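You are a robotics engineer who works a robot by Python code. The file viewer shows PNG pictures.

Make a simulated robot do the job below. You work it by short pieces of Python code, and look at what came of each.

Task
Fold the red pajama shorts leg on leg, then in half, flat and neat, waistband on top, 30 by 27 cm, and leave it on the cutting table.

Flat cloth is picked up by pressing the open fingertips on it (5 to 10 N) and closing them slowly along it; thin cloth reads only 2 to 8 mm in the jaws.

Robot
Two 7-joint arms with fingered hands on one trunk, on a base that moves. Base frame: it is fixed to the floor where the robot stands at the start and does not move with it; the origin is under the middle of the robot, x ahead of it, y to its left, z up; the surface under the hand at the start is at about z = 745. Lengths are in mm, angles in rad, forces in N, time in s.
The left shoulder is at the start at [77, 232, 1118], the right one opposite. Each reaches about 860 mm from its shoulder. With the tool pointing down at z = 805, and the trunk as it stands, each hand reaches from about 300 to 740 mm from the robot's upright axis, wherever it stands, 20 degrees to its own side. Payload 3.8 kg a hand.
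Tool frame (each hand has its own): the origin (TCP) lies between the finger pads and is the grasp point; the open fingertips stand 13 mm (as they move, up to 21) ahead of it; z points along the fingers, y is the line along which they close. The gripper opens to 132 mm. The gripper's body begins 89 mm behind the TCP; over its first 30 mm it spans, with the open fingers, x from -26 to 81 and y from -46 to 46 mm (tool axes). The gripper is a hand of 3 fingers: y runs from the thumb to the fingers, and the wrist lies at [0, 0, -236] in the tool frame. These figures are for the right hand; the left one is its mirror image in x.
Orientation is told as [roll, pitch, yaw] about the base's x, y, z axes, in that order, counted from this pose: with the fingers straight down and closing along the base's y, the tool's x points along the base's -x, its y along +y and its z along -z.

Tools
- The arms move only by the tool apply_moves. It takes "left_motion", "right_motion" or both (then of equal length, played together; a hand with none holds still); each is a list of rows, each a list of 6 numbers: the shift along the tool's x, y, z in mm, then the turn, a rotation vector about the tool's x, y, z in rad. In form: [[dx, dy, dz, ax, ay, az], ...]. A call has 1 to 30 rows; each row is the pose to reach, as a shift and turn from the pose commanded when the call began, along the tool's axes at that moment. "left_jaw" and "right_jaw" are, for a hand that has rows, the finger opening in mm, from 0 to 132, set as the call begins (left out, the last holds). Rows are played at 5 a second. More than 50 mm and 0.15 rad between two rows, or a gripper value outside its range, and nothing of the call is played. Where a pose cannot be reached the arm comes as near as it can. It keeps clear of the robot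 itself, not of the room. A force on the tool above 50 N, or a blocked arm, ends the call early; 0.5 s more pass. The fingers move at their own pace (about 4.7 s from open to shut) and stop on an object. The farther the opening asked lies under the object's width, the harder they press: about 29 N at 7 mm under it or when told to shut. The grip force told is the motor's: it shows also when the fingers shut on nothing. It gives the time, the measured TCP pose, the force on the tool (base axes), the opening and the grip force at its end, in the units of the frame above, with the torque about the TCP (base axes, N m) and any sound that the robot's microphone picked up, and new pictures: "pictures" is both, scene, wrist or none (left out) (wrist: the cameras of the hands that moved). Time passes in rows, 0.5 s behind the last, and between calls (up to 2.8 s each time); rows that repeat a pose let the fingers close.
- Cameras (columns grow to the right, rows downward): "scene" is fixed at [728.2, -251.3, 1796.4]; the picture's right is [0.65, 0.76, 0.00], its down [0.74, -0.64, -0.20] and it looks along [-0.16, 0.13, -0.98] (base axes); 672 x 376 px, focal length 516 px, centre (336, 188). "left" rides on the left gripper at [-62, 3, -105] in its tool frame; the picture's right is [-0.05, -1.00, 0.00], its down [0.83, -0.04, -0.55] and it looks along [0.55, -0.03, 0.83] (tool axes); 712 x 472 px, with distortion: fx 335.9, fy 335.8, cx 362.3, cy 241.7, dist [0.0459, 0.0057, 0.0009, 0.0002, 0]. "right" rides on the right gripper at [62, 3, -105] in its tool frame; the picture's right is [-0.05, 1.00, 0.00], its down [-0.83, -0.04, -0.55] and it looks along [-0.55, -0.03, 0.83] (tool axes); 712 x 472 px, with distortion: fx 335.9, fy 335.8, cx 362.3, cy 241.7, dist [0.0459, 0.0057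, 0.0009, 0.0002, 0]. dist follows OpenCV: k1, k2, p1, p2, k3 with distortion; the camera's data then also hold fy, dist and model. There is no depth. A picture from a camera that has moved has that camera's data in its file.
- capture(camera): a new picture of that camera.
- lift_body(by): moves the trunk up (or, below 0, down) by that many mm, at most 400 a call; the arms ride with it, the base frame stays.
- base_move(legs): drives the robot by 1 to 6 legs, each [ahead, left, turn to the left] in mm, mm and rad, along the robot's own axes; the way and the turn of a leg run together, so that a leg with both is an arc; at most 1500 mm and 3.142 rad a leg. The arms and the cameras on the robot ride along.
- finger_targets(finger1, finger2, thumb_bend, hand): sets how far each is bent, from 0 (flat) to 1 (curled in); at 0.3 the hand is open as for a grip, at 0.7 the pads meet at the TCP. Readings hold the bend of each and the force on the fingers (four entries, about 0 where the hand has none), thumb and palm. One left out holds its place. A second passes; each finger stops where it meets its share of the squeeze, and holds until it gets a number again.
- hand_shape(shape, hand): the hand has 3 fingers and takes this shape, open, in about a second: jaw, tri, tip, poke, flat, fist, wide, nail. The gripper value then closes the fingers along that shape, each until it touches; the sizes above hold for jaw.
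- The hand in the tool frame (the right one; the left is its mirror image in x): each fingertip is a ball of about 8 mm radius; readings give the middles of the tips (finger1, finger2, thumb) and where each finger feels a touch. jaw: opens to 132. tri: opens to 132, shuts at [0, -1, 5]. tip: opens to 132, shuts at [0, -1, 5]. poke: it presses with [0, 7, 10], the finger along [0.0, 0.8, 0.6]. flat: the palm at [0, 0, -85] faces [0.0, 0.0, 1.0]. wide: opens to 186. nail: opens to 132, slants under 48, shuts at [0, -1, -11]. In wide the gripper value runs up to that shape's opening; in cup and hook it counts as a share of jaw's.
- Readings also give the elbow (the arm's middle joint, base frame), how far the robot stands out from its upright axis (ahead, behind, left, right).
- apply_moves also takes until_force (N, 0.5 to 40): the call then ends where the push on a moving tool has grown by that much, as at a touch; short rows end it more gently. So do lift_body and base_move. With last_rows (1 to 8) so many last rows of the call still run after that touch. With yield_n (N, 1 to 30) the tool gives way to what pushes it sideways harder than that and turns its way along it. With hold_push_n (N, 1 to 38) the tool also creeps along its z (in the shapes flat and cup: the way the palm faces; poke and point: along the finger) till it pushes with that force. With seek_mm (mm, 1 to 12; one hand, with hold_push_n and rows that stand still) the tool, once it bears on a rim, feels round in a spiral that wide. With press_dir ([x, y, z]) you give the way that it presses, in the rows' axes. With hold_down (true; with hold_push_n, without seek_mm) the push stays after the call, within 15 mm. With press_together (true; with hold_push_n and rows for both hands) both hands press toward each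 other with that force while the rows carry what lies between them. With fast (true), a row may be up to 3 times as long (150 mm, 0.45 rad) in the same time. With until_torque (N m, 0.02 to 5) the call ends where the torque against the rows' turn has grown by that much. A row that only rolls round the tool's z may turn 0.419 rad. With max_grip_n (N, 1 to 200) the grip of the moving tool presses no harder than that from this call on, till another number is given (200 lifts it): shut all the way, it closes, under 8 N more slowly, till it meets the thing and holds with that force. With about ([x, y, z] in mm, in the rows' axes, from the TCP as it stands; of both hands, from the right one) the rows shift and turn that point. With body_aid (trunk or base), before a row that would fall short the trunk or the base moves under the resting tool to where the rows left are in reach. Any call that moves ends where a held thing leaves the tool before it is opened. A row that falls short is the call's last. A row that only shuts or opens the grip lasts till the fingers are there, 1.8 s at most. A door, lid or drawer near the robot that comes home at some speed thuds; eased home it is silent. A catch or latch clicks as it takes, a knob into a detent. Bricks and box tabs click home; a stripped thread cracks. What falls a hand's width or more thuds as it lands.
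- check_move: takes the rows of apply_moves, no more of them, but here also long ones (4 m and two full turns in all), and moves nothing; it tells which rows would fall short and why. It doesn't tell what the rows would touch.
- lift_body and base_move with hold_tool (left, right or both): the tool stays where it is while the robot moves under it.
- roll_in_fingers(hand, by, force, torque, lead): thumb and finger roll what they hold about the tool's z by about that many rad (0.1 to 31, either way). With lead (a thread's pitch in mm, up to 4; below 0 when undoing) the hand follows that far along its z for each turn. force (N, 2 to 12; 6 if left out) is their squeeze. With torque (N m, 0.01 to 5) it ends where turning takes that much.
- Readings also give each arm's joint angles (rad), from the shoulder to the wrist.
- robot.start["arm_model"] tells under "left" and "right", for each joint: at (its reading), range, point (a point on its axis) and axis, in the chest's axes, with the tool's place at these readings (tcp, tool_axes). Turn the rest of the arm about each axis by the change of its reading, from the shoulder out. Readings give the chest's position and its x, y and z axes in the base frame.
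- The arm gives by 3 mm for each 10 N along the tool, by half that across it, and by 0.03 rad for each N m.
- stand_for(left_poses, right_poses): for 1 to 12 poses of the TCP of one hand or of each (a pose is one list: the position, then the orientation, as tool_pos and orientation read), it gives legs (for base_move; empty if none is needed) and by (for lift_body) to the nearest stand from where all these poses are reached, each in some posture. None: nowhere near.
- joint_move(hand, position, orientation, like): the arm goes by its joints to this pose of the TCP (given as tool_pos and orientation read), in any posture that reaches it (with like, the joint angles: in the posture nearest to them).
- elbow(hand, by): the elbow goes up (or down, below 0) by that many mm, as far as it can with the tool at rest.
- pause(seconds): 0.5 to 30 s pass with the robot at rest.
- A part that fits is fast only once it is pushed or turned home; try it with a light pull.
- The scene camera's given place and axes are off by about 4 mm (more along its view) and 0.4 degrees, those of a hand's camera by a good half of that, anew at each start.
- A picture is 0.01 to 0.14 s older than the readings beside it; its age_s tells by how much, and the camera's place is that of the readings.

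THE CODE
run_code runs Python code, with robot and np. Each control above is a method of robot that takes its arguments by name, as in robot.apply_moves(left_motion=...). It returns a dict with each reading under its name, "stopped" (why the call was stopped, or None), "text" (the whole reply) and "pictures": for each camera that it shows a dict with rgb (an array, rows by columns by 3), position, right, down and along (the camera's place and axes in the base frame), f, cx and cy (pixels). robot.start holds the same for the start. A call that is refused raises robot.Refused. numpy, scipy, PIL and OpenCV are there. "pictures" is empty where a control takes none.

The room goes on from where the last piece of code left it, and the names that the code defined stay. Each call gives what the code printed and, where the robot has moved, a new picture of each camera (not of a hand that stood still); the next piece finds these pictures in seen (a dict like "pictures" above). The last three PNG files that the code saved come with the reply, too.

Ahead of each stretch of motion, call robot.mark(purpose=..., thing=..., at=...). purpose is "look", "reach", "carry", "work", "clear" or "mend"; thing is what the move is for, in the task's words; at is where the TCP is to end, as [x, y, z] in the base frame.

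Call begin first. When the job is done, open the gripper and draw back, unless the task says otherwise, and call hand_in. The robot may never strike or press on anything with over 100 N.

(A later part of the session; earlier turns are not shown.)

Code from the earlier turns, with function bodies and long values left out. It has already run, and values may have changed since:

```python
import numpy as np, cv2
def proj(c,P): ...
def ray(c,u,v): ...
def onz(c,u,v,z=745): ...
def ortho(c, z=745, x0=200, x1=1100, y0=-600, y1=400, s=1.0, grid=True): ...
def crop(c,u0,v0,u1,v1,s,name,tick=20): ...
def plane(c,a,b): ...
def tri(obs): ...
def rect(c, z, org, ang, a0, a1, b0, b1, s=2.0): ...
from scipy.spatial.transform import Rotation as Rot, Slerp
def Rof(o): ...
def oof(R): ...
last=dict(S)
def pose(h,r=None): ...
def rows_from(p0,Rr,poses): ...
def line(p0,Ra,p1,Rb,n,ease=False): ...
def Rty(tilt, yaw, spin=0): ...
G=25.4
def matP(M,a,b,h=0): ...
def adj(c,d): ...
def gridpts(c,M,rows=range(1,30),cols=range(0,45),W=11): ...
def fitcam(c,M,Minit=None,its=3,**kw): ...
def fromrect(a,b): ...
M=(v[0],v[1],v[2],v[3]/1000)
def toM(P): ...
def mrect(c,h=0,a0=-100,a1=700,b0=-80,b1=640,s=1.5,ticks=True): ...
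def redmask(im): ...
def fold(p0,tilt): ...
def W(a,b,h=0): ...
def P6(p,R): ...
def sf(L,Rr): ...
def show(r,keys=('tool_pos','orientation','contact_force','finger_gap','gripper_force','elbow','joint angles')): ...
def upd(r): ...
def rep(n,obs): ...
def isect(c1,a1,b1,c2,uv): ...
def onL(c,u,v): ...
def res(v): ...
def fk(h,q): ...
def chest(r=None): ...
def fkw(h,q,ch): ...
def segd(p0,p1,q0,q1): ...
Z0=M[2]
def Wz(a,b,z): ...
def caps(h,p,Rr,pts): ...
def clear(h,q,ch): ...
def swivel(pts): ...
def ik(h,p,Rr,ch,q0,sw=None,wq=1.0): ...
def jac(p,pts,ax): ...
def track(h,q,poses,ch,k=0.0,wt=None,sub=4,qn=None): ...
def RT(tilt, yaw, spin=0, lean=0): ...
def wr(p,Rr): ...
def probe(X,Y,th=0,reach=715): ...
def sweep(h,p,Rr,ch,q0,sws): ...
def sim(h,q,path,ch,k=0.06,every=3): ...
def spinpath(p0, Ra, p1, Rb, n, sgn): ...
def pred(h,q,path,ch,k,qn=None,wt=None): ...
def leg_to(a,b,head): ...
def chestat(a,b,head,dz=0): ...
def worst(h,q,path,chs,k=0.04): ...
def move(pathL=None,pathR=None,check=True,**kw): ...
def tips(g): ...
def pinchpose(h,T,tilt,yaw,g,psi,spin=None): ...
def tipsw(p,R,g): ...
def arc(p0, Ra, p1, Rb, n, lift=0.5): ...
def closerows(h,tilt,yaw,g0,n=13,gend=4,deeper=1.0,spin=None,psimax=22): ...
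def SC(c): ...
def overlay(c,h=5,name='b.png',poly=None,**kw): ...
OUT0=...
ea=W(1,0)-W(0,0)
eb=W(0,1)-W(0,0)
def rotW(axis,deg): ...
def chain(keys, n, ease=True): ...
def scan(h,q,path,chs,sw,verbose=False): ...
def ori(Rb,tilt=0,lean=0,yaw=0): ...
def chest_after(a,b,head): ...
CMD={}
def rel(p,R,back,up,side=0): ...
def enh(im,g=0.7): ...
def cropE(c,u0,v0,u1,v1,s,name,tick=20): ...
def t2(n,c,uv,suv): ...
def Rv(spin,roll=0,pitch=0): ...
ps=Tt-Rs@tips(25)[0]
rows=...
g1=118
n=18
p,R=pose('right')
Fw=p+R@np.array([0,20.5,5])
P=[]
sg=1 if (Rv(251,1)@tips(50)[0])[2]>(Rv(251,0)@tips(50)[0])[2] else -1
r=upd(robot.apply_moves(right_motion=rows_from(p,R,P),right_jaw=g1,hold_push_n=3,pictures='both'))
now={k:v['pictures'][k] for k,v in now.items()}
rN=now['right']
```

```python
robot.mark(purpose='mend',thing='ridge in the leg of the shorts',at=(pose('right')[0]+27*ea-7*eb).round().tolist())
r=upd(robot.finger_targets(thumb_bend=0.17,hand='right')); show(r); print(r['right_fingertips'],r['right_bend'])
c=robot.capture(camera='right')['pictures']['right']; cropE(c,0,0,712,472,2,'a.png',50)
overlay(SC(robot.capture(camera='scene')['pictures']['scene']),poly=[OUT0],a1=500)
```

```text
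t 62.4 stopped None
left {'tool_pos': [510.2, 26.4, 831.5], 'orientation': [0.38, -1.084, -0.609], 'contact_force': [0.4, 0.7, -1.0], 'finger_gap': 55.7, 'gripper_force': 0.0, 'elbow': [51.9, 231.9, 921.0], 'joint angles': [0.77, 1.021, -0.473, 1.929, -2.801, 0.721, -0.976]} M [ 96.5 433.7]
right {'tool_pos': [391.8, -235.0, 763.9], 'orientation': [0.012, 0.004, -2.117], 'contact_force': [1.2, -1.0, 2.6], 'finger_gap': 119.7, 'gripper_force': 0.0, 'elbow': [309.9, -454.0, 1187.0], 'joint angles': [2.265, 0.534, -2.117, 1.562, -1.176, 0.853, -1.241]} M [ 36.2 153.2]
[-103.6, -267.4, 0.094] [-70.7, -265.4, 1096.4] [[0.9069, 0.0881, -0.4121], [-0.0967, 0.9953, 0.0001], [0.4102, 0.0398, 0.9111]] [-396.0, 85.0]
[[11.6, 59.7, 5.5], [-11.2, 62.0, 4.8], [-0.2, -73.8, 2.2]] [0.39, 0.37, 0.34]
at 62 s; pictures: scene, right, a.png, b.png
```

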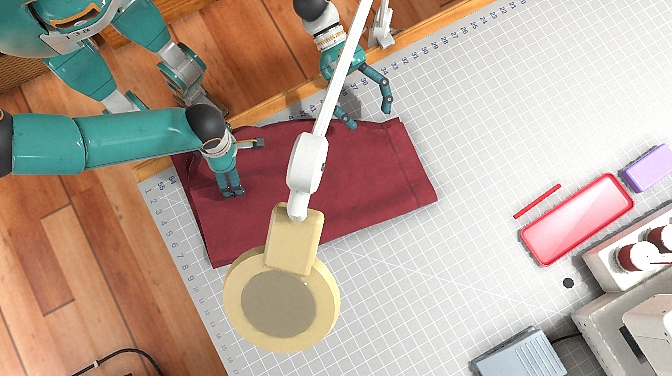

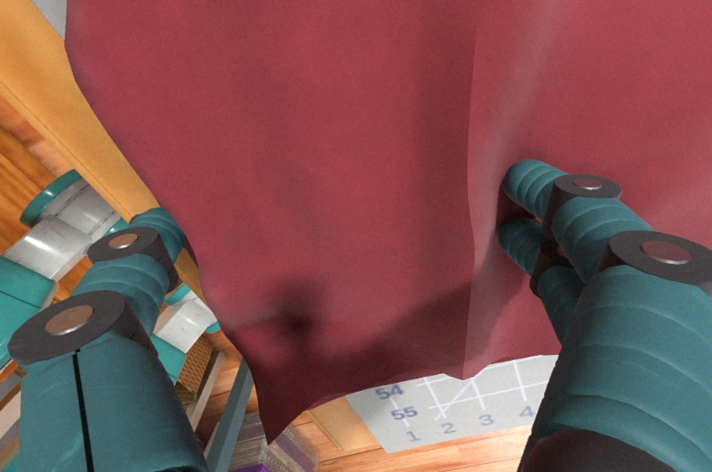

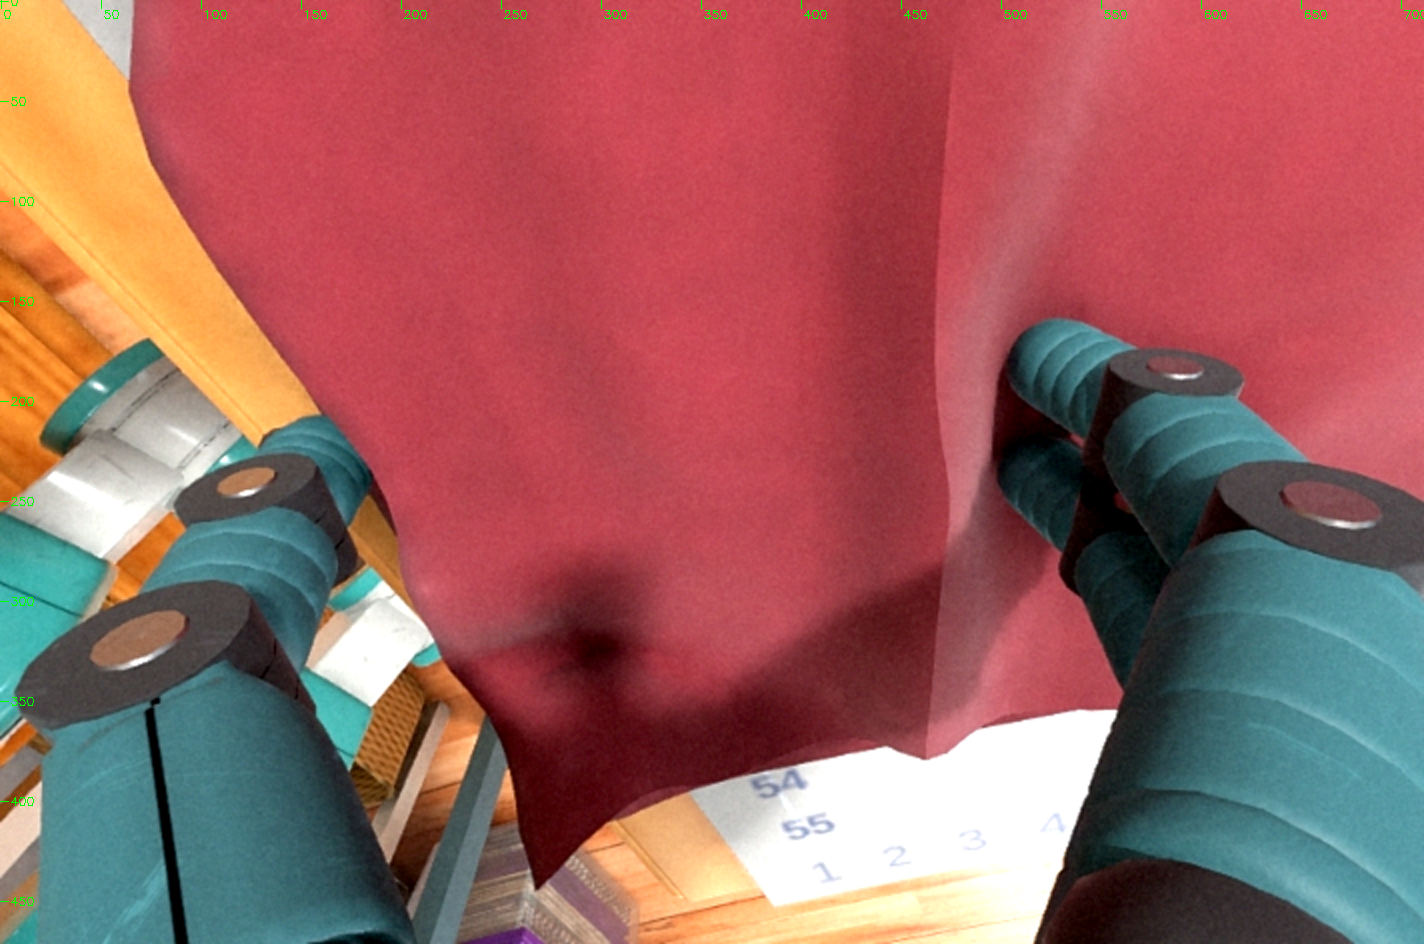

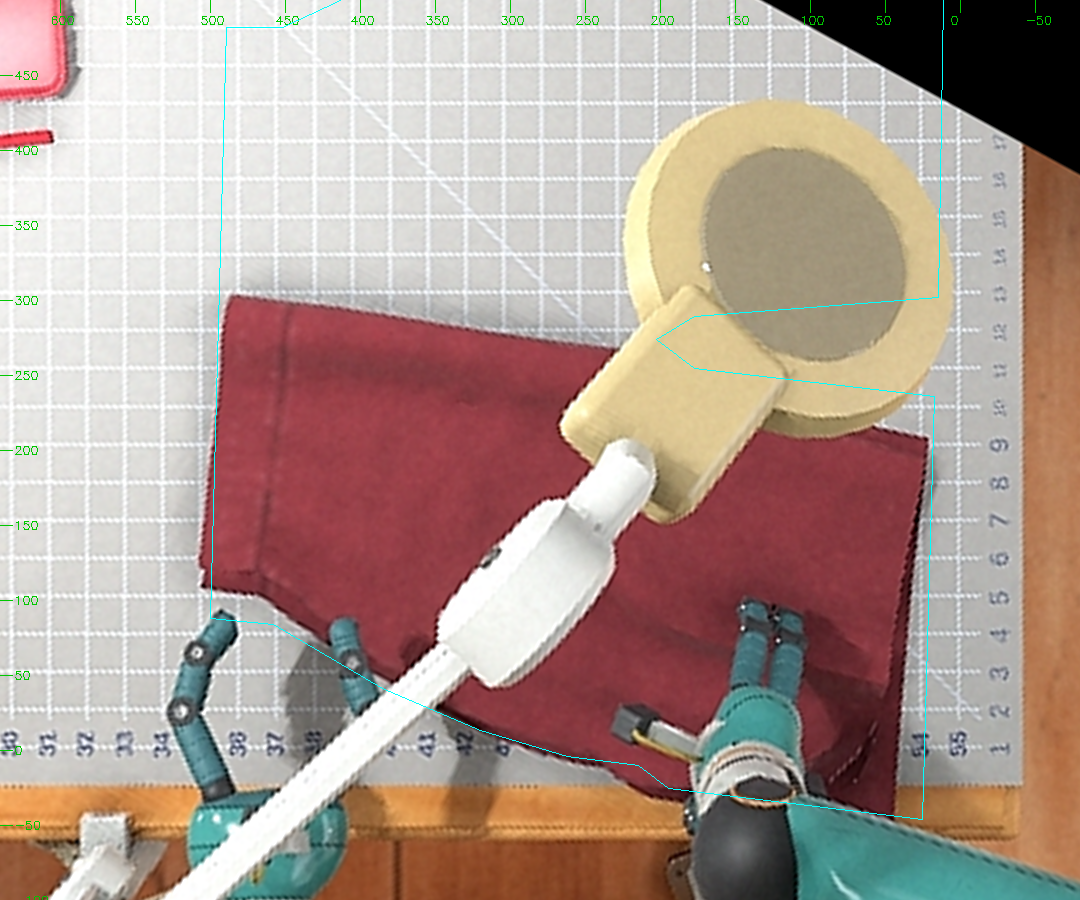

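```python
p,R=pose('right'); fl=np.array([0,61,5.]); Fw=p+R@fl; P=[]
dirn=0.98*ea-0.2*eb
for i in range(1,11):
    s=np.clip((i-2)/8,0,1); s=0.5*s+0.5*(3*s*s-2*s**3)
    Ri=R@Rot.from_euler('x',sg*10*min(i/3,1),degrees=True).as_matrix(); P.append((Fw+30*s*dirn-Ri@fl,Ri))
print((P[-1][0]+P[-1][1]@[0,-74,2])[2])
r=upd(robot.apply_moves(right_motion=rows_from(p,R,P),hold_push_n=2.5,pictures='both')); show(r); print(r['right_fingertips'])
overlay(SC(r['pictures']['scene']),poly=[OUT0],a1=500)
```

```text
784.4381057235178
t 64.9 stopped None
left {'tool_pos': [510.0, 26.5, 831.8], 'orientation': [0.38, -1.084, -0.611], 'contact_force': [0.4, 0.4, -1.1], 'finger_gap': 55.7, 'gripper_force': 0.0, 'elbow': [53.0, 231.8, 921.0], 'joint angles': [0.77, 1.021, -0.473, 1.929, -2.801, 0.721, -0.976]} M [ 96.3 433.8]
right {'tool_pos': [419.5, -246.4, 774.6], 'orientation': [-0.159, 0.005, -2.121], 'contact_force': [-2.1, 0.3, 4.9], 'finger_gap': 130.2, 'gripper_force': 0.0, 'elbow': [318.0, -490.1, 1156.0], 'joint angles': [2.138, 0.628, -1.979, 1.377, -1.012, 0.997, -1.553]} M [ 65.7 147.9]
[-103.6, -267.4, 0.096] [-71.1, -265.2, 1096.5] [[0.907, 0.0881, -0.4118], [-0.0967, 0.9953, -0.0001], [0.4099, 0.0399, 0.9113]] [-396.0, 85.0]
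[[11.0, 56.4, 6.2], [-11.6, 57.8, 6.1], [0.0, -89.4, -2.8]]
at 65 s; pictures: scene, right, b.png
```

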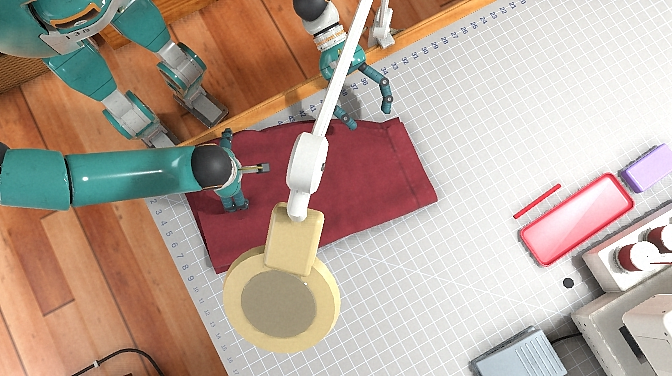

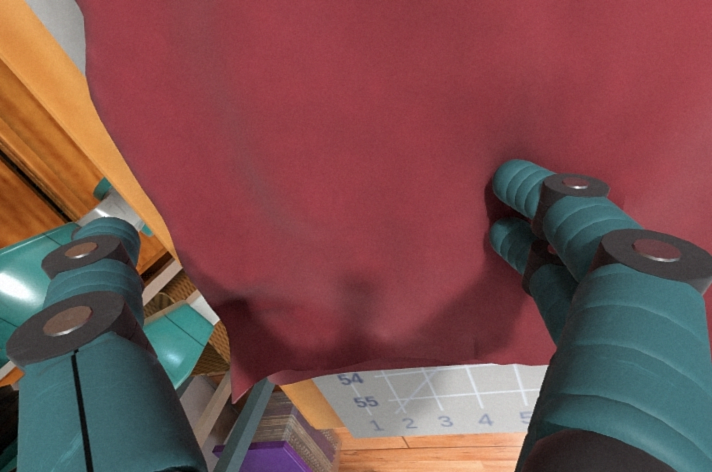

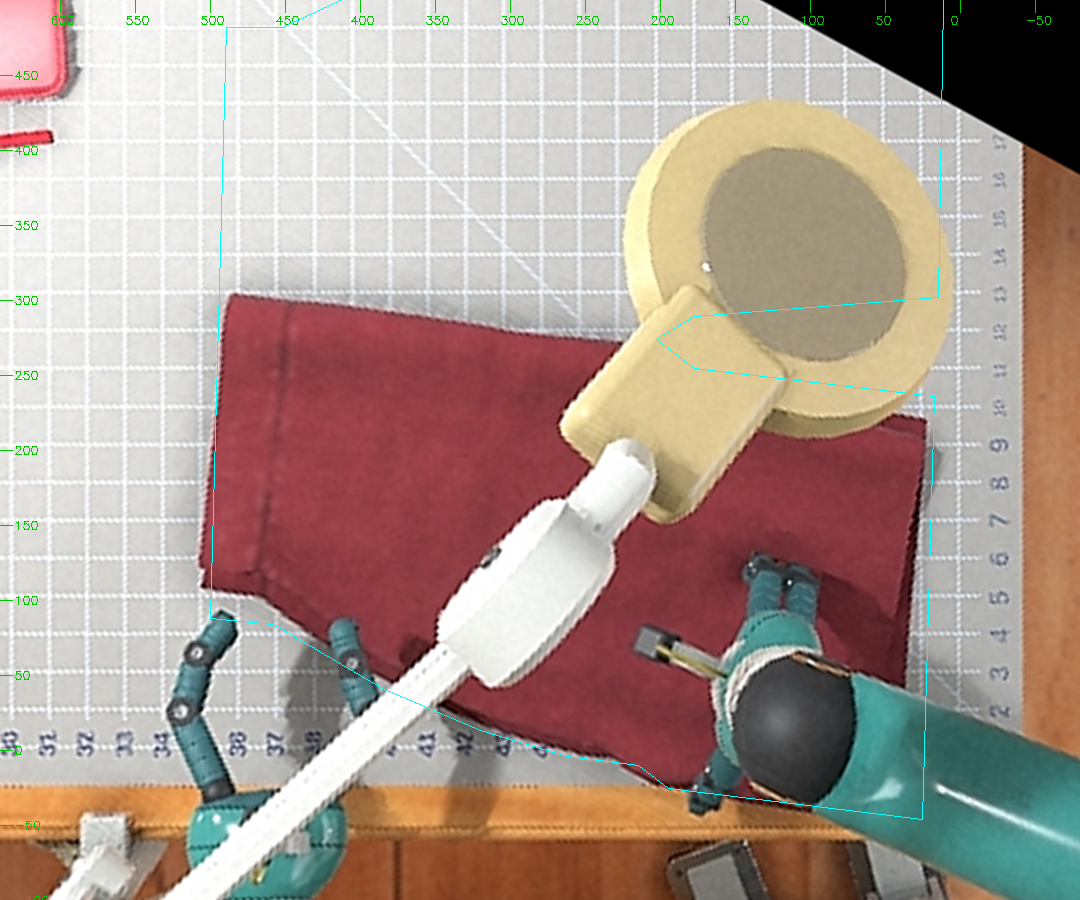

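```python
def Rob(x,y,z):
    X,Y,t=last['robot x, y, heading']; return np.array([X+x*np.cos(t)-y*np.sin(t),Y+x*np.sin(t)+y*np.cos(t),z])
CMD={}
pl,Rl=pose('left'); pr,Rr=pose('right')
parkL=(Rob(345,265,830),RT(10,10))
pL=chain([(pl,Rl),(Wz(-20,380,850),RT(40,12)),parkL],13)
Rr2=Rv(246)
pR=chain([(pr,Rr),(pr+[0,0,30],Rr),(Wz(105,125,832),Rr2)],13)
for sw in (60,80,100): print(scan('left',last['left_joint angles'],pL,[chest()]*13,sw)[1:])
robot.mark(purpose='clear',thing='red pajama shorts',at=pR[-1][0].round().tolist())
r=move(pL,pR,right_jaw=72,pictures='both')
if r:
    P13=r['pictures']; overlay(SC(P13['scene']),poly=[OUT0],a1=500); cropE(P13['right'],0,0,712,472,2,'a.png',50)
```

```text
((62, 'hand', 'post'), np.float64(10.1), 1000000000)
((62, 'hand', 'post'), np.float64(10.7), 1000000000)
((60, 'hand', 'post'), np.float64(11.7), 1000000000)
left hand would fall short: row 12, 13 (row 12: joint 4, 6 at its end (1 is at the shoulder); short by 11.0 mm and 0.017 rad; another posture of the arm reaches the last pose; with body_aid the robot looks for a place from which the rows are in reach)
left fingertips at the last pose, as now bent (base frame): [[228.0, 64.0, 826.0], [205.0, 64.0, 822.0], [214.0, -9.0, 825.0]]
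right fingertips at the last pose, as now bent (base frame): [[507.0, -302.0, 824.0], [495.0, -322.0, 824.0], [383.0, -226.0, 834.0]]
at 65 s; pictures: scene
```

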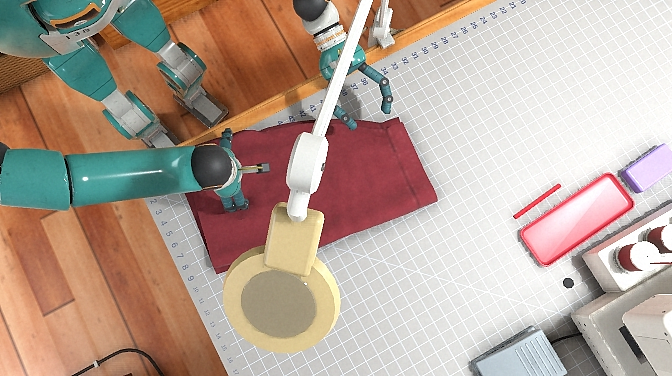

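```python
parkL=(Rob(352,320,770),RT(15,15))
pL=chain([(pl,Rl),(Wz(-10,385,850),RT(45,12)),(Wz(-130,405,815),RT(25,14)),parkL],13)
for sw in (60,80,100): print(scan('left',last['left_joint angles'],pL,[chest()]*13,sw)[1:])
robot.mark(purpose='clear',thing='red pajama shorts',at=pR[-1][0].round().tolist())
r=move(pL,pR,right_jaw=72,pictures='both')
if r:
    P13=r['pictures']; overlay(SC(P13['scene']),poly=[OUT0],a1=500); cropE(P13['right'],0,0,712,472,2,'a.png',50)
```

```text
((64, 'hand', 'post'), np.float64(0.0), 1000000000)
((64, 'hand', 'post'), np.float64(0.5), 1000000000)
((62, 'hand', 'post'), np.float64(2.7), 1000000000)
t 67.8 stopped None
left {'tool_pos': [216.0, 83.9, 769.2], 'orientation': [-0.005, -0.265, 0.056], 'contact_force': [0.6, 0.3, -0.3], 'finger_gap': 55.7, 'gripper_force': 0.0, 'elbow': [-66.0, 284.1, 979.2], 'joint angles': [0.262, 1.272, -0.063, 2.463, -2.161, 1.497, -0.682]} M [-203.2  427.5]
right {'tool_pos': [454.8, -277.9, 830.2], 'orientation': [-0.007, 0.0, -2.197], 'contact_force': [0.0, 0.0, 0.0], 'finger_gap': 71.7, 'gripper_force': 0.0, 'elbow': [308.1, -502.1, 1200.0], 'joint angles': [2.269, 0.693, -2.019, 1.424, -1.082, 1.058, -1.435]} M [106.9 124.6]
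[-103.6, -267.4, 0.094] [-70.8, -265.2, 1096.5] [[0.9069, 0.0881, -0.4121], [-0.0967, 0.9953, 0.0], [0.4102, 0.0399, 0.9111]] [-396.0, 85.0]
left swivel 78 elbowM [-521.  563.] (116, 'cam', 'clamp')
right swivel -129 elbowM [  11. -126.] (138, 'fore', 'head')
at 68 s; pictures: scene, right, left, b.png, a.png
```

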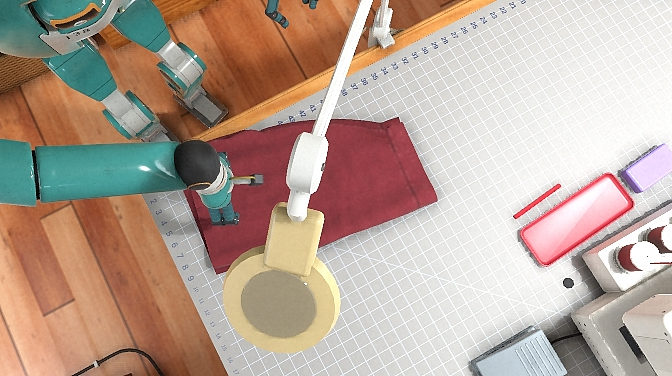

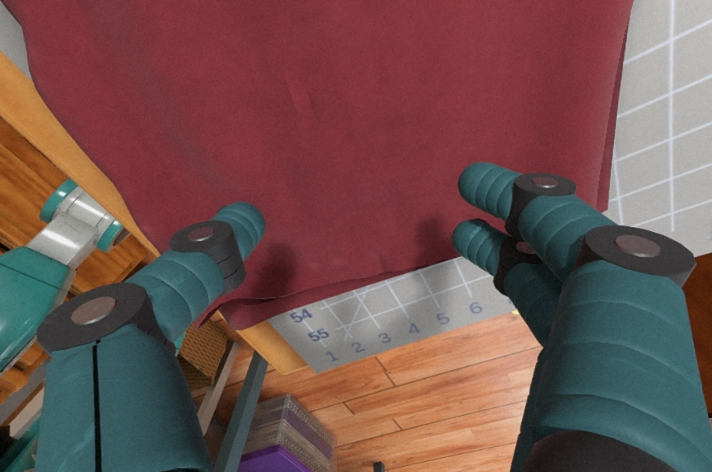

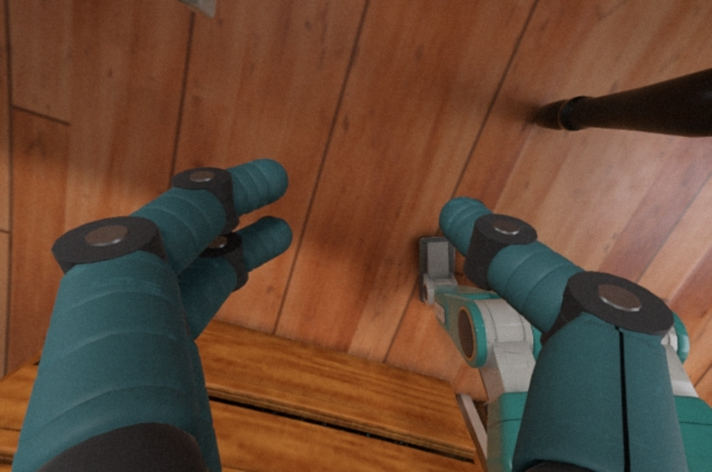

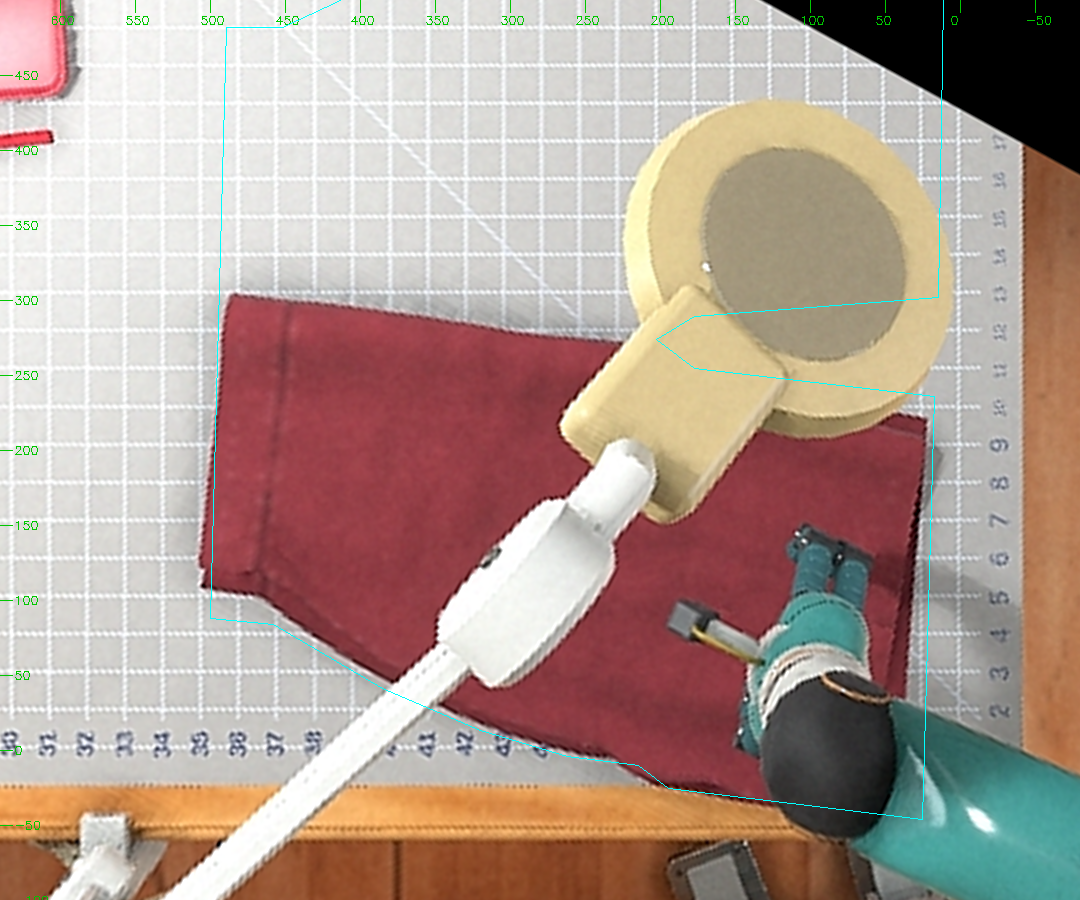

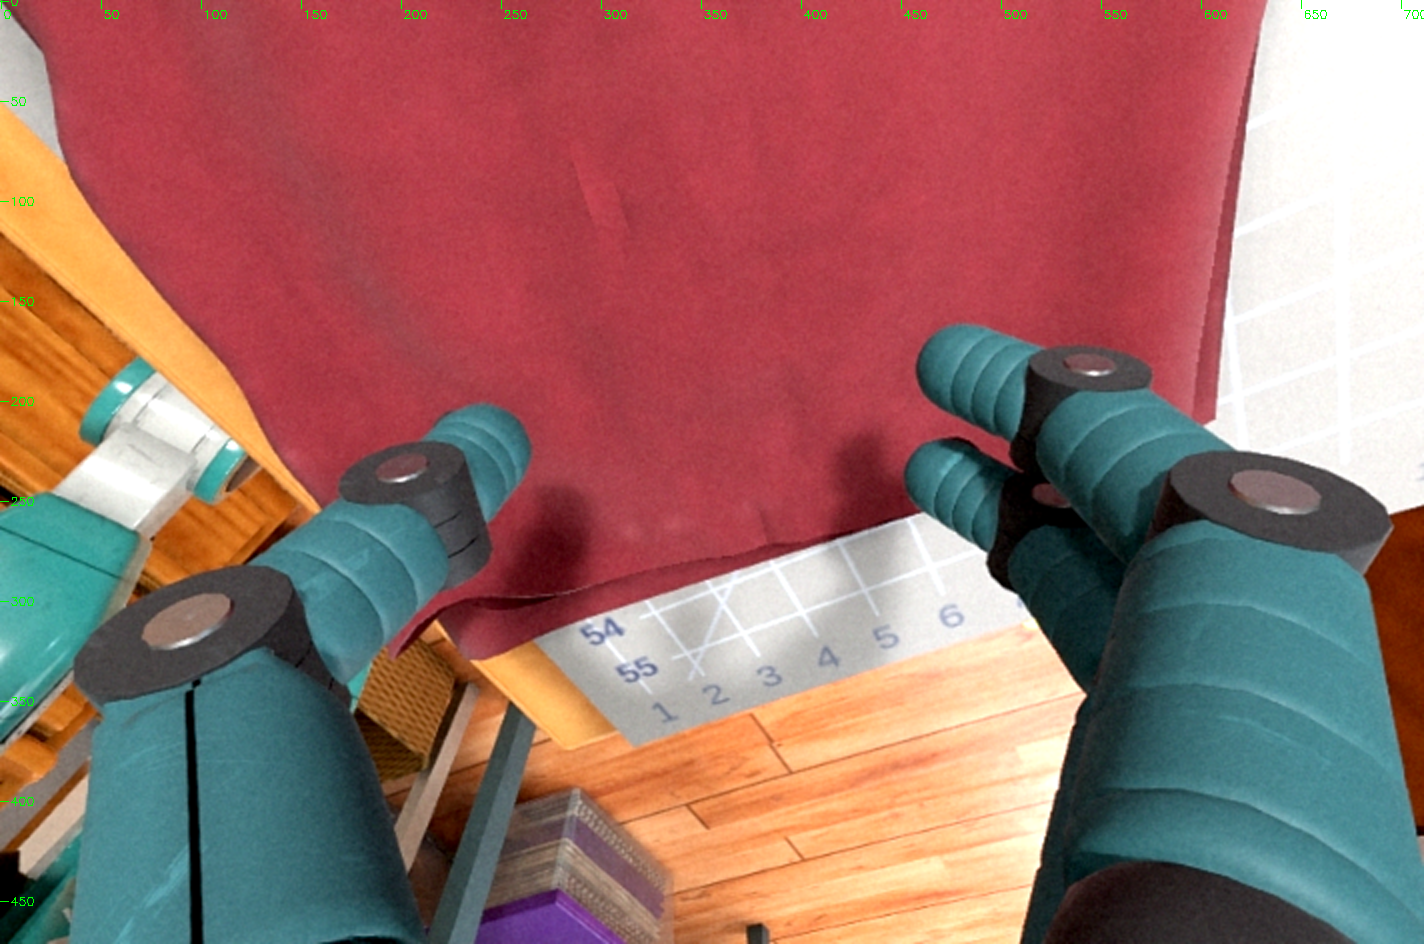

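```python
c=P13['right']
for nm,uv,hs in(('lower corner',(236,329),(3,6)),('top corner',(196,329),(5,15,25)),('inner lower',(608,208),(5,)),('hem low mid',(400,272),(5,)),('g row2 col55',(348,336),(0,)),('g row5 col55',(470,292),(0,))):
    print(nm,[toM(onz(c,*uv,Z0+h)).round() for h in hs])
p,R=pose('right')
for sw in(-110,-90,-70,-55): 
    q,e=ik('right',p,R,chest(),last['right_joint angles'],sw); pts=fkw('right',q,chest())[2]; print(sw,q.round(2),round(pts[3][2]),e.round(1))
robot.mark(purpose='reach',thing='waistband of the shorts',at=p.round().tolist())
r=upd(robot.elbow(hand='right',by=-180)); show(r); CMD={}
print(round(swivel(fkw('right',last['right_joint angles'],chest())[2])))
sN=SC(robot.capture(camera='scene')['pictures']['scene']); overlay(sN,poly=[OUT0],a1=400,s=2)
```

```text
lower corner [array([-48.,  40.]), array([-45.,  43.])]
top corner [array([-73.,  56.]), array([-61.,  63.]), array([-50.,  70.])]
inner lower [array([223.,  27.])]
hem low mid [array([92., 37.])]
g row2 col55 [array([ 26., -10.])]
g row5 col55 [array([130.,  -7.])]
-110 [ 2.05  0.75 -1.67  1.43 -1.36  1.27 -1.35] 1147 0.0
-90 [ 1.82  0.73 -1.29  1.43 -1.61  1.52 -1.33] 1083 0.0
-70 [ 1.62  0.63 -0.94  1.42 -1.87  1.75 -1.37] 1020 0.0
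-55 [ 1.5   0.52 -0.7   1.42 -2.08  1.92 -1.44] 978 0.0
t 69.9 stopped None
left {'tool_pos': [216.2, 83.8, 769.3], 'orientation': [-0.003, -0.266, 0.054], 'contact_force': [0.3, 0.2, -0.4], 'finger_gap': 55.7, 'gripper_force': 0.1, 'elbow': [-65.0, 284.1, 979.0], 'joint angles': [0.264, 1.272, -0.061, 2.464, -2.159, 1.499, -0.682]} M [-203.   427.5]
right {'tool_pos': [454.4, -278.1, 829.7], 'orientation': [-0.01, 0.0, -2.203], 'contact_force': [0.2, -0.1, 0.1], 'finger_gap': 71.8, 'gripper_force': 0.0, 'elbow': [309.8, -535.9, 1021.9], 'joint angles': [1.625, 0.635, -0.946, 1.422, -1.855, 1.747, -1.361]} M [106.5 124.3]
[-103.6, -267.4, 0.094] [-70.6, -265.3, 1096.0] [[0.9064, 0.088, -0.4132], [-0.0967, 0.9953, 0.0], [0.4113, 0.04, 0.9106]] [-396.0, 85.0]
-71
at 70 s; pictures: scene, b.png
```

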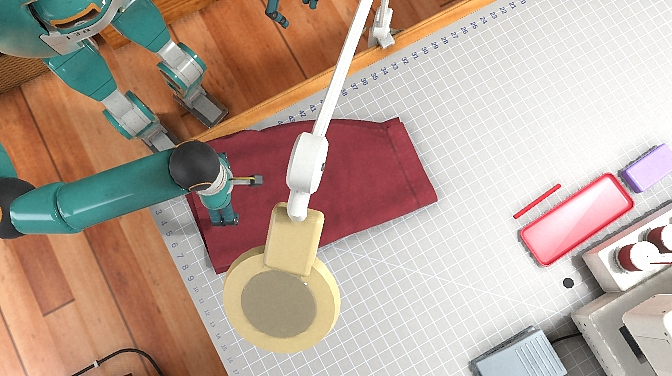

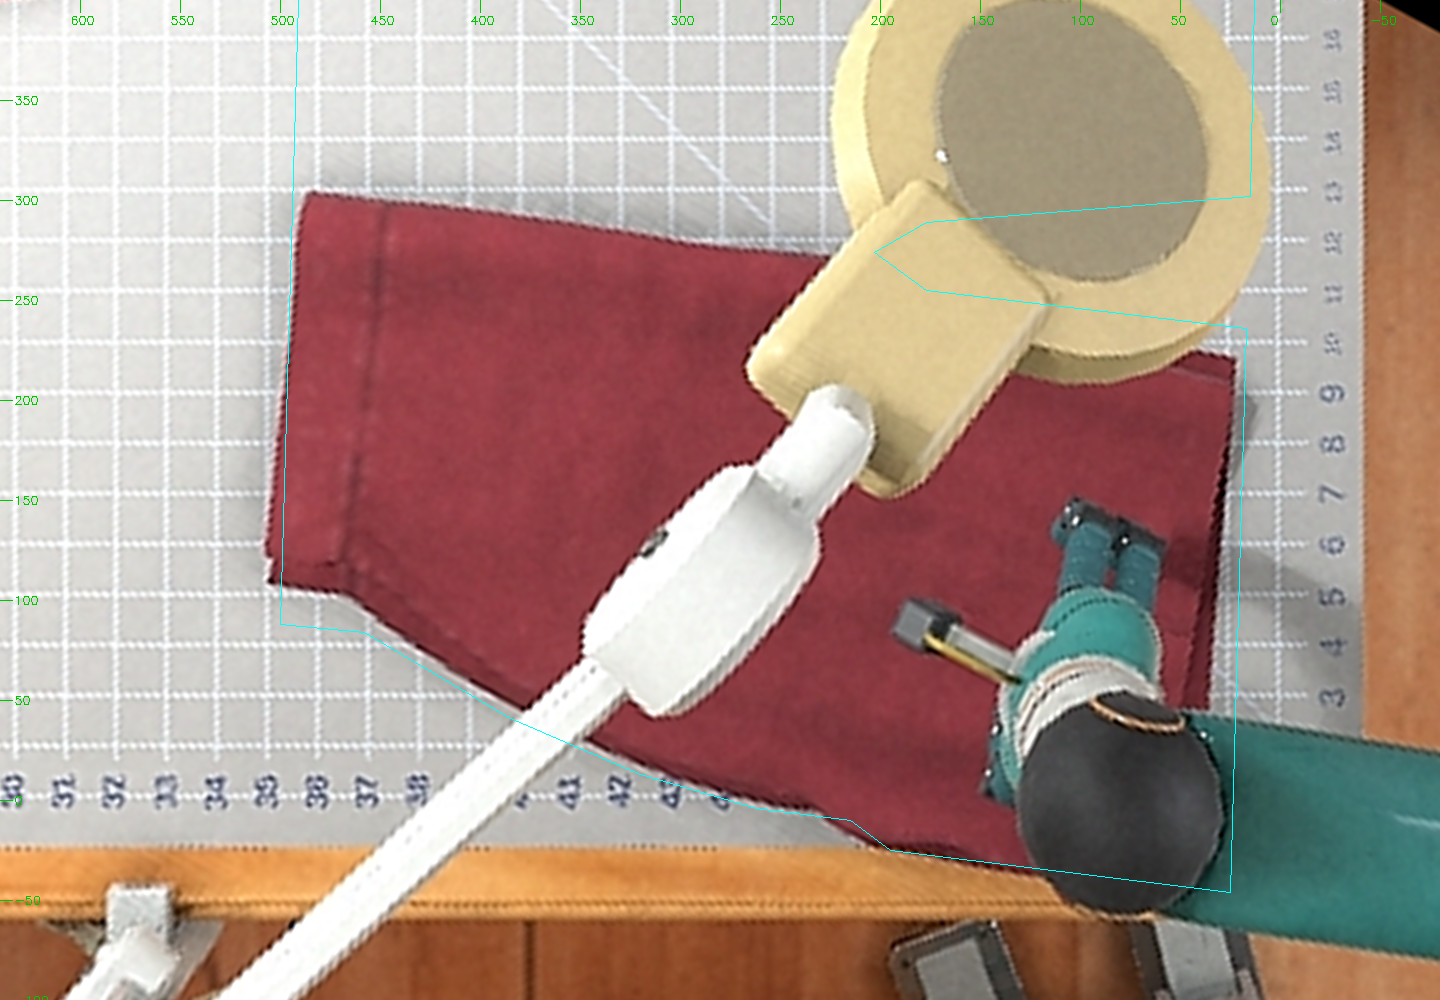

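```python
a0,b0=toM(last['robot x, y, heading'][:2]); h0=np.degrees(last['robot x, y, heading'][2]-M[3]); tgt=(-312,152,38)
mn=1e9
for s in np.linspace(0,1,8):
    c=chest_after(a0+(tgt[0]-a0)*s,b0+(tgt[1]-b0)*s,h0+(tgt[2]-h0)*s); cl_,cr_=clear('left',last['left_joint angles'],c),clear('right',last['right_joint angles'],c); mn=min(mn,cl_[0],cr_[0])
    print(cl_,cr_,toM(fkw('left',last['left_joint angles'],c)[0]).round(),toM(fkw('right',last['right_joint angles'],c)[0]).round(),toM(fkw('left',last['left_joint angles'],c)[2][3]).round())
if mn>30:
    robot.mark(purpose='reach',thing='waistband of the shorts',at=fkw('right',last['right_joint angles'],c)[0].round().tolist())
    r=upd(robot.base_move(legs=[leg_to(*tgt)])); show(r); CMD={}
    print(toM(r['robot x, y, heading'][:2]),np.degrees(r['robot x, y, heading'][2]-M[3]),clear('right',last['right_joint angles'],chest()))
    overlay(SC(r['pictures']['scene']),poly=[OUT0],a1=400,s=2)
```

```text
(116, 'cam', 'clamp') (139, 'fore', 'head') [-203.  427.] [106. 125.] [-520.  563.]
(94, 'cam', 'clamp') (122, 'fore', 'neck') [-206.  458.] [118. 172.] [-530.  578.]
(78, 'cam', 'clamp') (111, 'fore', 'neck') [-209.  488.] [129. 219.] [-539.  591.]
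(69, 'cam', 'clamp') (104, 'fore', 'lamparm') [-213.  517.] [139. 265.] [-547.  603.]
(68, 'cam', 'clamp') (91, 'fore', 'lamparm') [-217.  544.] [147. 310.] [-555.  614.]
(74, 'cam', 'clamp') (87, 'fore', 'lamparm') [-222.  571.] [153. 356.] [-563.  623.]
(84, 'fingers', 'clamp') (90, 'fore', 'lamparm') [-227.  596.] [159. 400.] [-570.  630.]
(94, 'fingers', 'clamp') (98, 'fore', 'lamparm') [-232.  620.] [163. 444.] [-577.  637.]
t 71.8 stopped None
left {'tool_pos': [222.6, 279.9, 768.9], 'orientation': [-0.003, -0.265, 0.415], 'contact_force': [-0.1, 0.3, -0.5], 'finger_gap': 55.7, 'gripper_force': 0.1, 'elbow': [-110.9, 367.9, 979.1], 'joint angles': [0.264, 1.272, -0.061, 2.464, -2.159, 1.499, -0.682]} M [-238.3  620.5]
right {'tool_pos': [573.2, 25.2, 829.4], 'orientation': [-0.01, -0.002, -1.841], 'contact_force': [0.0, 0.0, 0.1], 'finger_gap': 71.8, 'gripper_force': 0.0, 'elbow': [529.1, -267.9, 1022.0], 'joint angles': [1.627, 0.637, -0.948, 1.422, -1.854, 1.747, -1.36]} M [158.3 445.9]
[47.3, -161.1, 0.454] [78.0, -148.1, 1095.8] [[0.8168, 0.4021, -0.4137], [-0.4417, 0.8972, -0.0001], [0.3711, 0.1828, 0.9104]] [-395.0, 86.0]
[-316.12515608  152.35948341] 38.24824408797606 (97, 'fore', 'lamparm')
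at 72 s; pictures: scene, right, left, b.png
```

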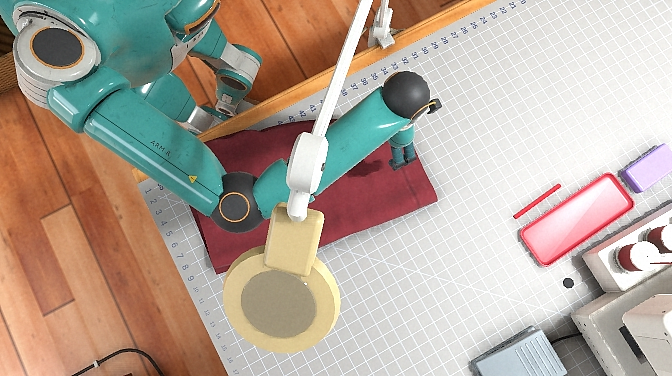

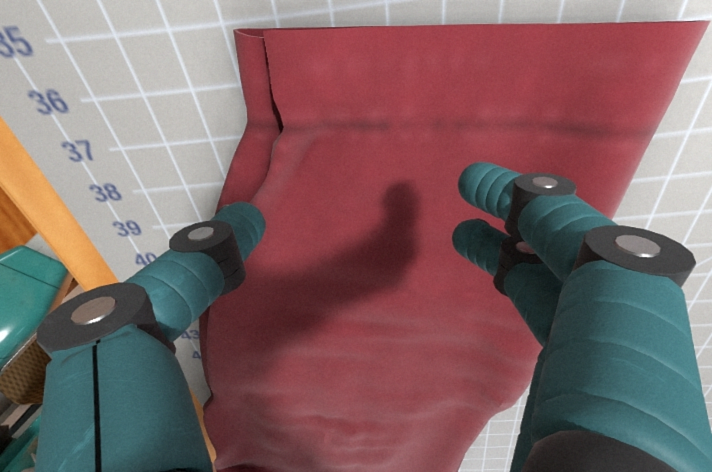

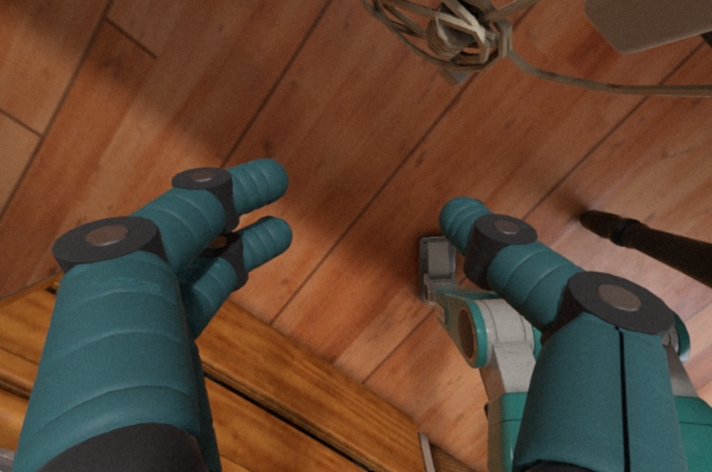

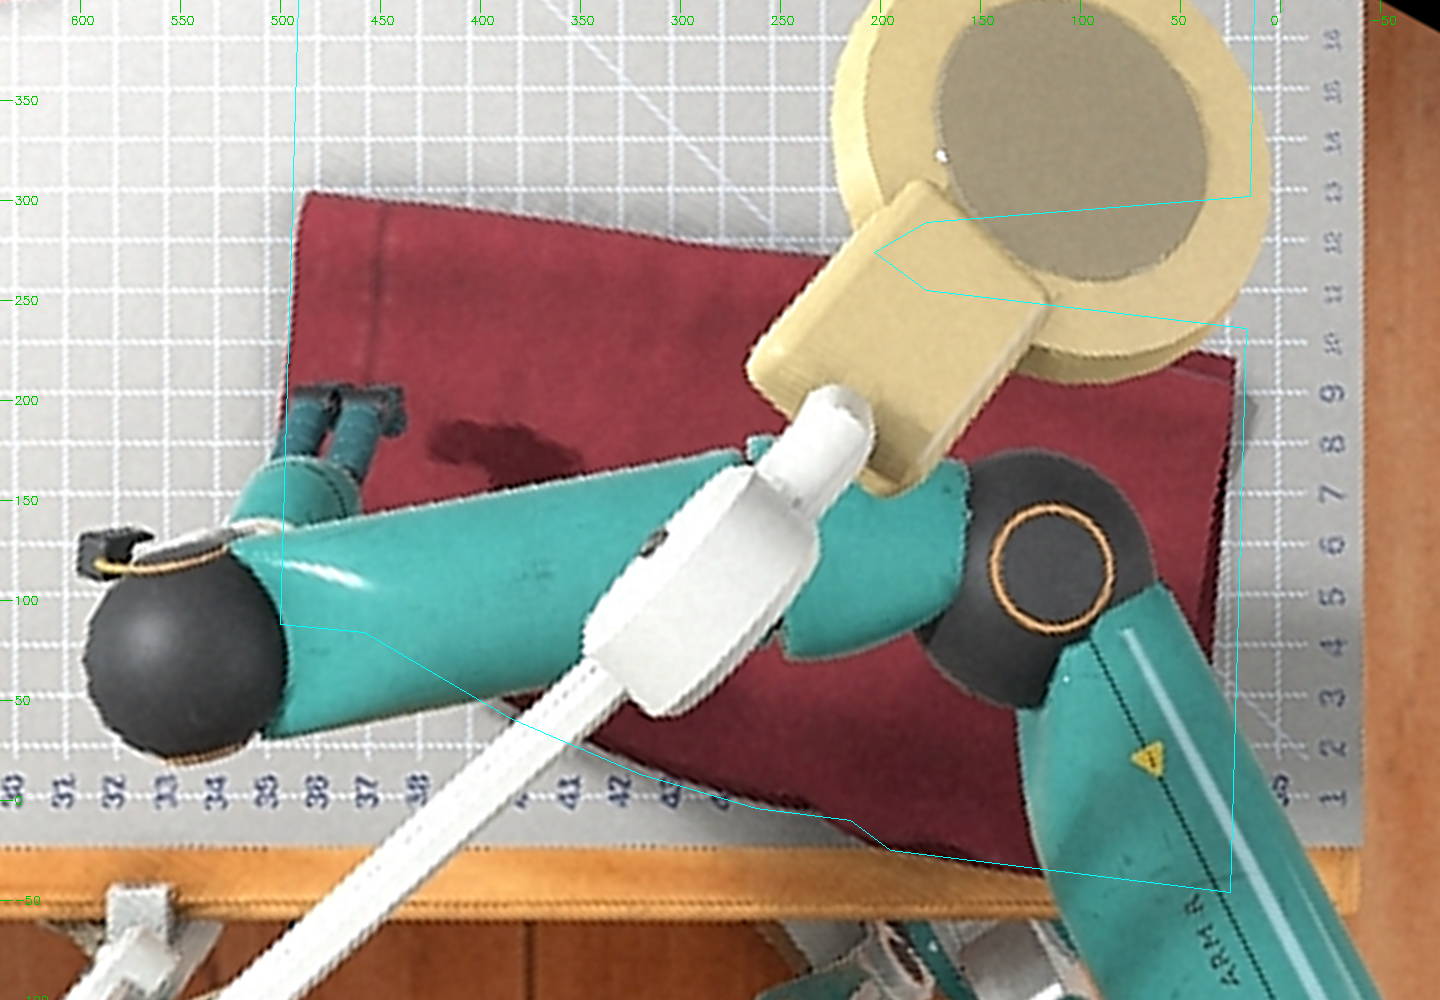

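```python
P14=r['pictures']; c=P14['right']; sN2=SC(P14['scene'])
for nm,uv,suv in(('top near',(264,30),(402,121.5)),('low near',(233,30),(397.5,117)),('far',(708,21),(437,200))):
    p,e=tri([(c,*uv),(sN,*suv)]); print(nm,toM(p).round(1),round(p[2]-Z0,1),e)
for uv in((264,30),(400,26),(500,24),(600,22),(708,21),(450,123)): print(uv,[toM(onz(c,*uv,Z0+h)).round(1) for h in(12,20,28)])
for uv in((81,100),(111,149),(160,0),(168,35)): print('grid',uv,(toM(onz(c,*uv,Z0))/G).round(2))
```

```text
Traceback (most recent call last):
  File "code59", line 2, in <module>
    P14=r['pictures']; c=P14['right']; sN2=SC(P14['scene'])
                         ~~~^^^^^^^^^
KeyError: 'right'
at 72 s; pictures: none, as the robot has not moved
```

```python
c=robot.capture(camera='right')['pictures']['right']; P14={'right':c}
for nm,uv,suv in(('top near',(264,30),(402,121.5)),('low near',(233,30),(397.5,117)),('far',(708,21),(437,200))):
    p,e=tri([(c,*uv),(sN,*suv)]); print(nm,toM(p).round(1),round(p[2]-Z0,1),e)
for uv in((264,30),(400,26),(500,24),(600,22),(708,21),(450,123)): print(uv,[toM(onz(c,*uv,Z0+h)).round(1) for h in(12,20,28)])
for uv in((110,100),(137,148),(160,36),(187,97)): print('grid',uv,(toM(onz(c,*uv,Z0))/G).round(2))
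cropE(c,0,0,400,240,3.5,'a.png')
```

```text
top near [122.6 506.6] 10.1 [1.1 1.1]
low near [105.4 507.5] -2.8 [1.8 1.8]
far [304.4 485.2] 13.6 [1.5 1.5]
(264, 30) [array([121.8, 506.7]), array([123.9, 506.8]), array([125.9, 506.9])]
(400, 26) [array([180.9, 501.9]), array([180.2, 502.2]), array([179.6, 502.5])]
(500, 24) [array([223.4, 497.4]), array([220.8, 497.9]), array([218.2, 498.4])]
(600, 22) [array([264.4, 492.5]), array([260. , 493.2]), array([255.5, 493.9])]
(708, 21) [array([306.6, 486.3]), array([300.2, 487.3]), array([293.8, 488.3])]
(450, 123) [array([204.2, 458.7]), array([202.4, 460.9]), array([200.7, 463.2])]
grid (110, 100) [ 1.27 19.06]
grid (137, 148) [ 1.31 18.08]
grid (160, 36) [ 2.76 20.02]
grid (187, 97) [ 2.81 18.99]
at 72 s; pictures: a.png
```

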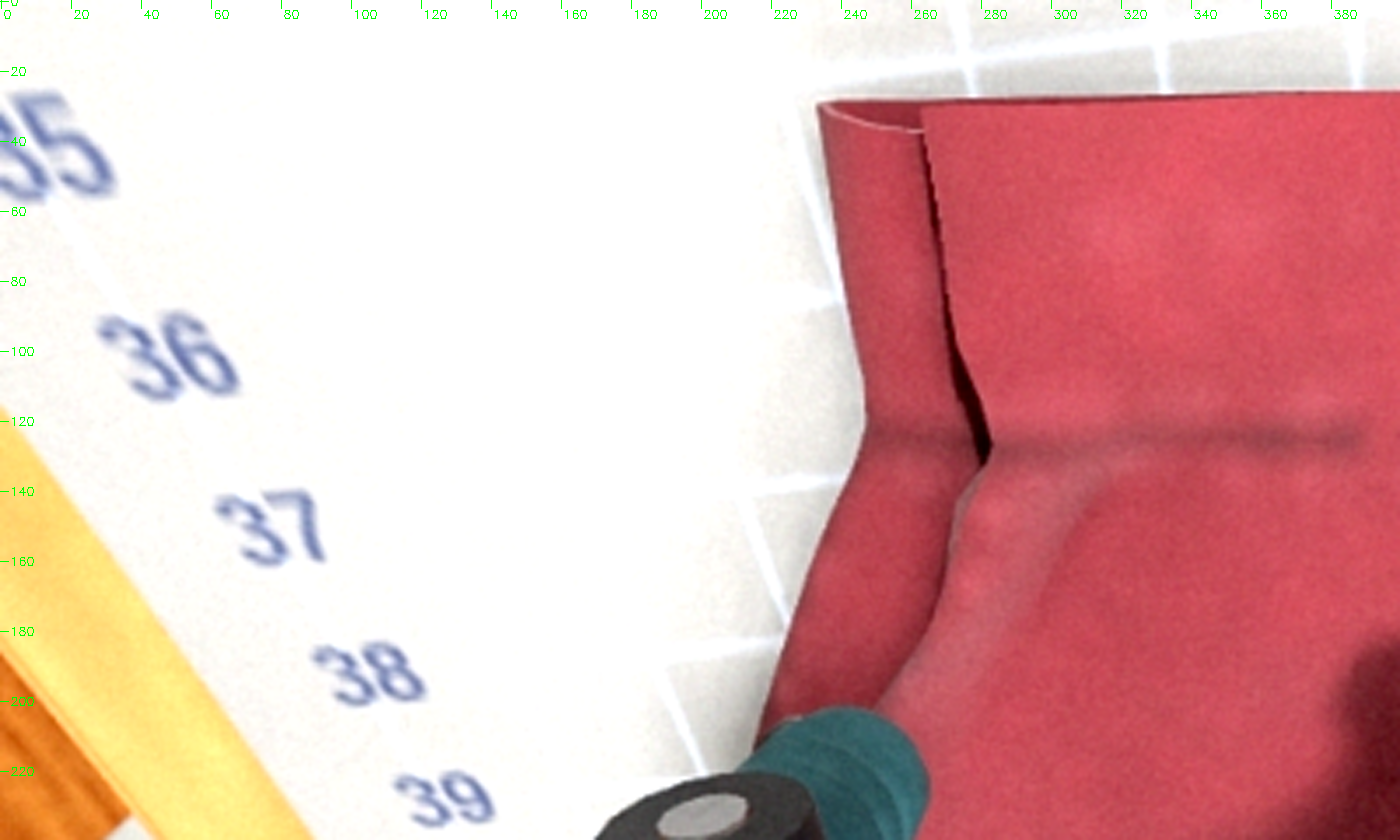

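```python
Rg=Rv(263.7); pg=Wz(204,480,777); print(tipsw(pg,Rg,66))
pR=arc(*pose('right'),pg,Rg,8)
robot.mark(purpose='reach',thing='waistband of the shorts',at=pg.round().tolist())
r=move(None,pR,right_jaw=66)
if r:
    robot.mark(purpose='work',thing='waistband of the shorts',at=(pg-[0,0,12]).round().tolist())
    r=upd(robot.apply_moves(right_motion=[[0,0,2,0,0,0],[0,0,4,0,0,0]]+[[0,0,5,0,0,0]]*5,hold_push_n=7,pictures='wrist')); show(r); CMD={}
    print(tipsw(*pose('right'),66),r['right_fingertips'])
```

```text
[([162.8, 484.6], np.float64(772.7)), ([246.1, 487.4], np.float64(772.0)), ([243.4, 463.6], np.float64(772.0))]
t 73.8 stopped None
left {'tool_pos': [222.5, 279.9, 769.2], 'orientation': [-0.003, -0.265, 0.415], 'contact_force': [0.1, 0.3, -0.3], 'finger_gap': 55.7, 'gripper_force': 0.2, 'elbow': [-110.9, 367.9, 979.1], 'joint angles': [0.264, 1.272, -0.061, 2.464, -2.159, 1.499, -0.682]} M [-238.4  620.5]
right {'tool_pos': [625.0, 49.4, 777.2], 'orientation': [0.0, 0.005, -1.895], 'contact_force': [-0.1, -0.2, 0.1], 'finger_gap': 65.4, 'gripper_force': 0.1, 'elbow': [514.9, -229.9, 1014.0], 'joint angles': [1.646, 0.515, -1.005, 1.058, -1.918, 1.599, -1.527]} M [203.8 480.5]
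[47.6, -160.9, 0.454] [77.9, -148.1, 1095.8] [[0.8168, 0.4025, -0.4133], [-0.442, 0.897, 0.0], [0.3707, 0.1827, 0.9106]] [-395.0, 86.0]
right swivel -72 elbowM [155. 184.] (122, 'upper', 'neck')
t 75.4 stopped None
left {'tool_pos': [222.1, 279.8, 769.1], 'orientation': [-0.003, -0.265, 0.415], 'contact_force': [0.1, 0.4, -0.4], 'finger_gap': 55.7, 'gripper_force': 0.1, 'elbow': [-110.9, 367.9, 979.1], 'joint angles': [0.264, 1.272, -0.063, 2.464, -2.161, 1.499, -0.682]} M [-238.7  620.3]
right {'tool_pos': [625.2, 49.4, 766.3], 'orientation': [0.003, 0.005, -1.893], 'contact_force': [0.4, 0.1, 7.0], 'finger_gap': 65.6, 'gripper_force': 0.1, 'elbow': [514.0, -229.0, 1008.9], 'joint angles': [1.634, 0.506, -1.016, 1.047, -1.929, 1.578, -1.532]} M [204.  480.6]
[47.6, -160.9, 0.454] [77.3, -148.1, 1096.0] [[0.817, 0.4026, -0.4128], [-0.442, 0.897, -0.0001], [0.3702, 0.1825, 0.9108]] [-395.0, 86.0]
[([162.8, 485.1], np.float64(761.9)), ([246.1, 488.1], np.float64(761.5)), ([243.5, 464.2], np.float64(761.4))] [[12.0, 41.2, 4.1], [-11.4, 41.1, 5.0], [0.8, -42.6, 4.2]]
at 75 s; pictures: scene, right
```

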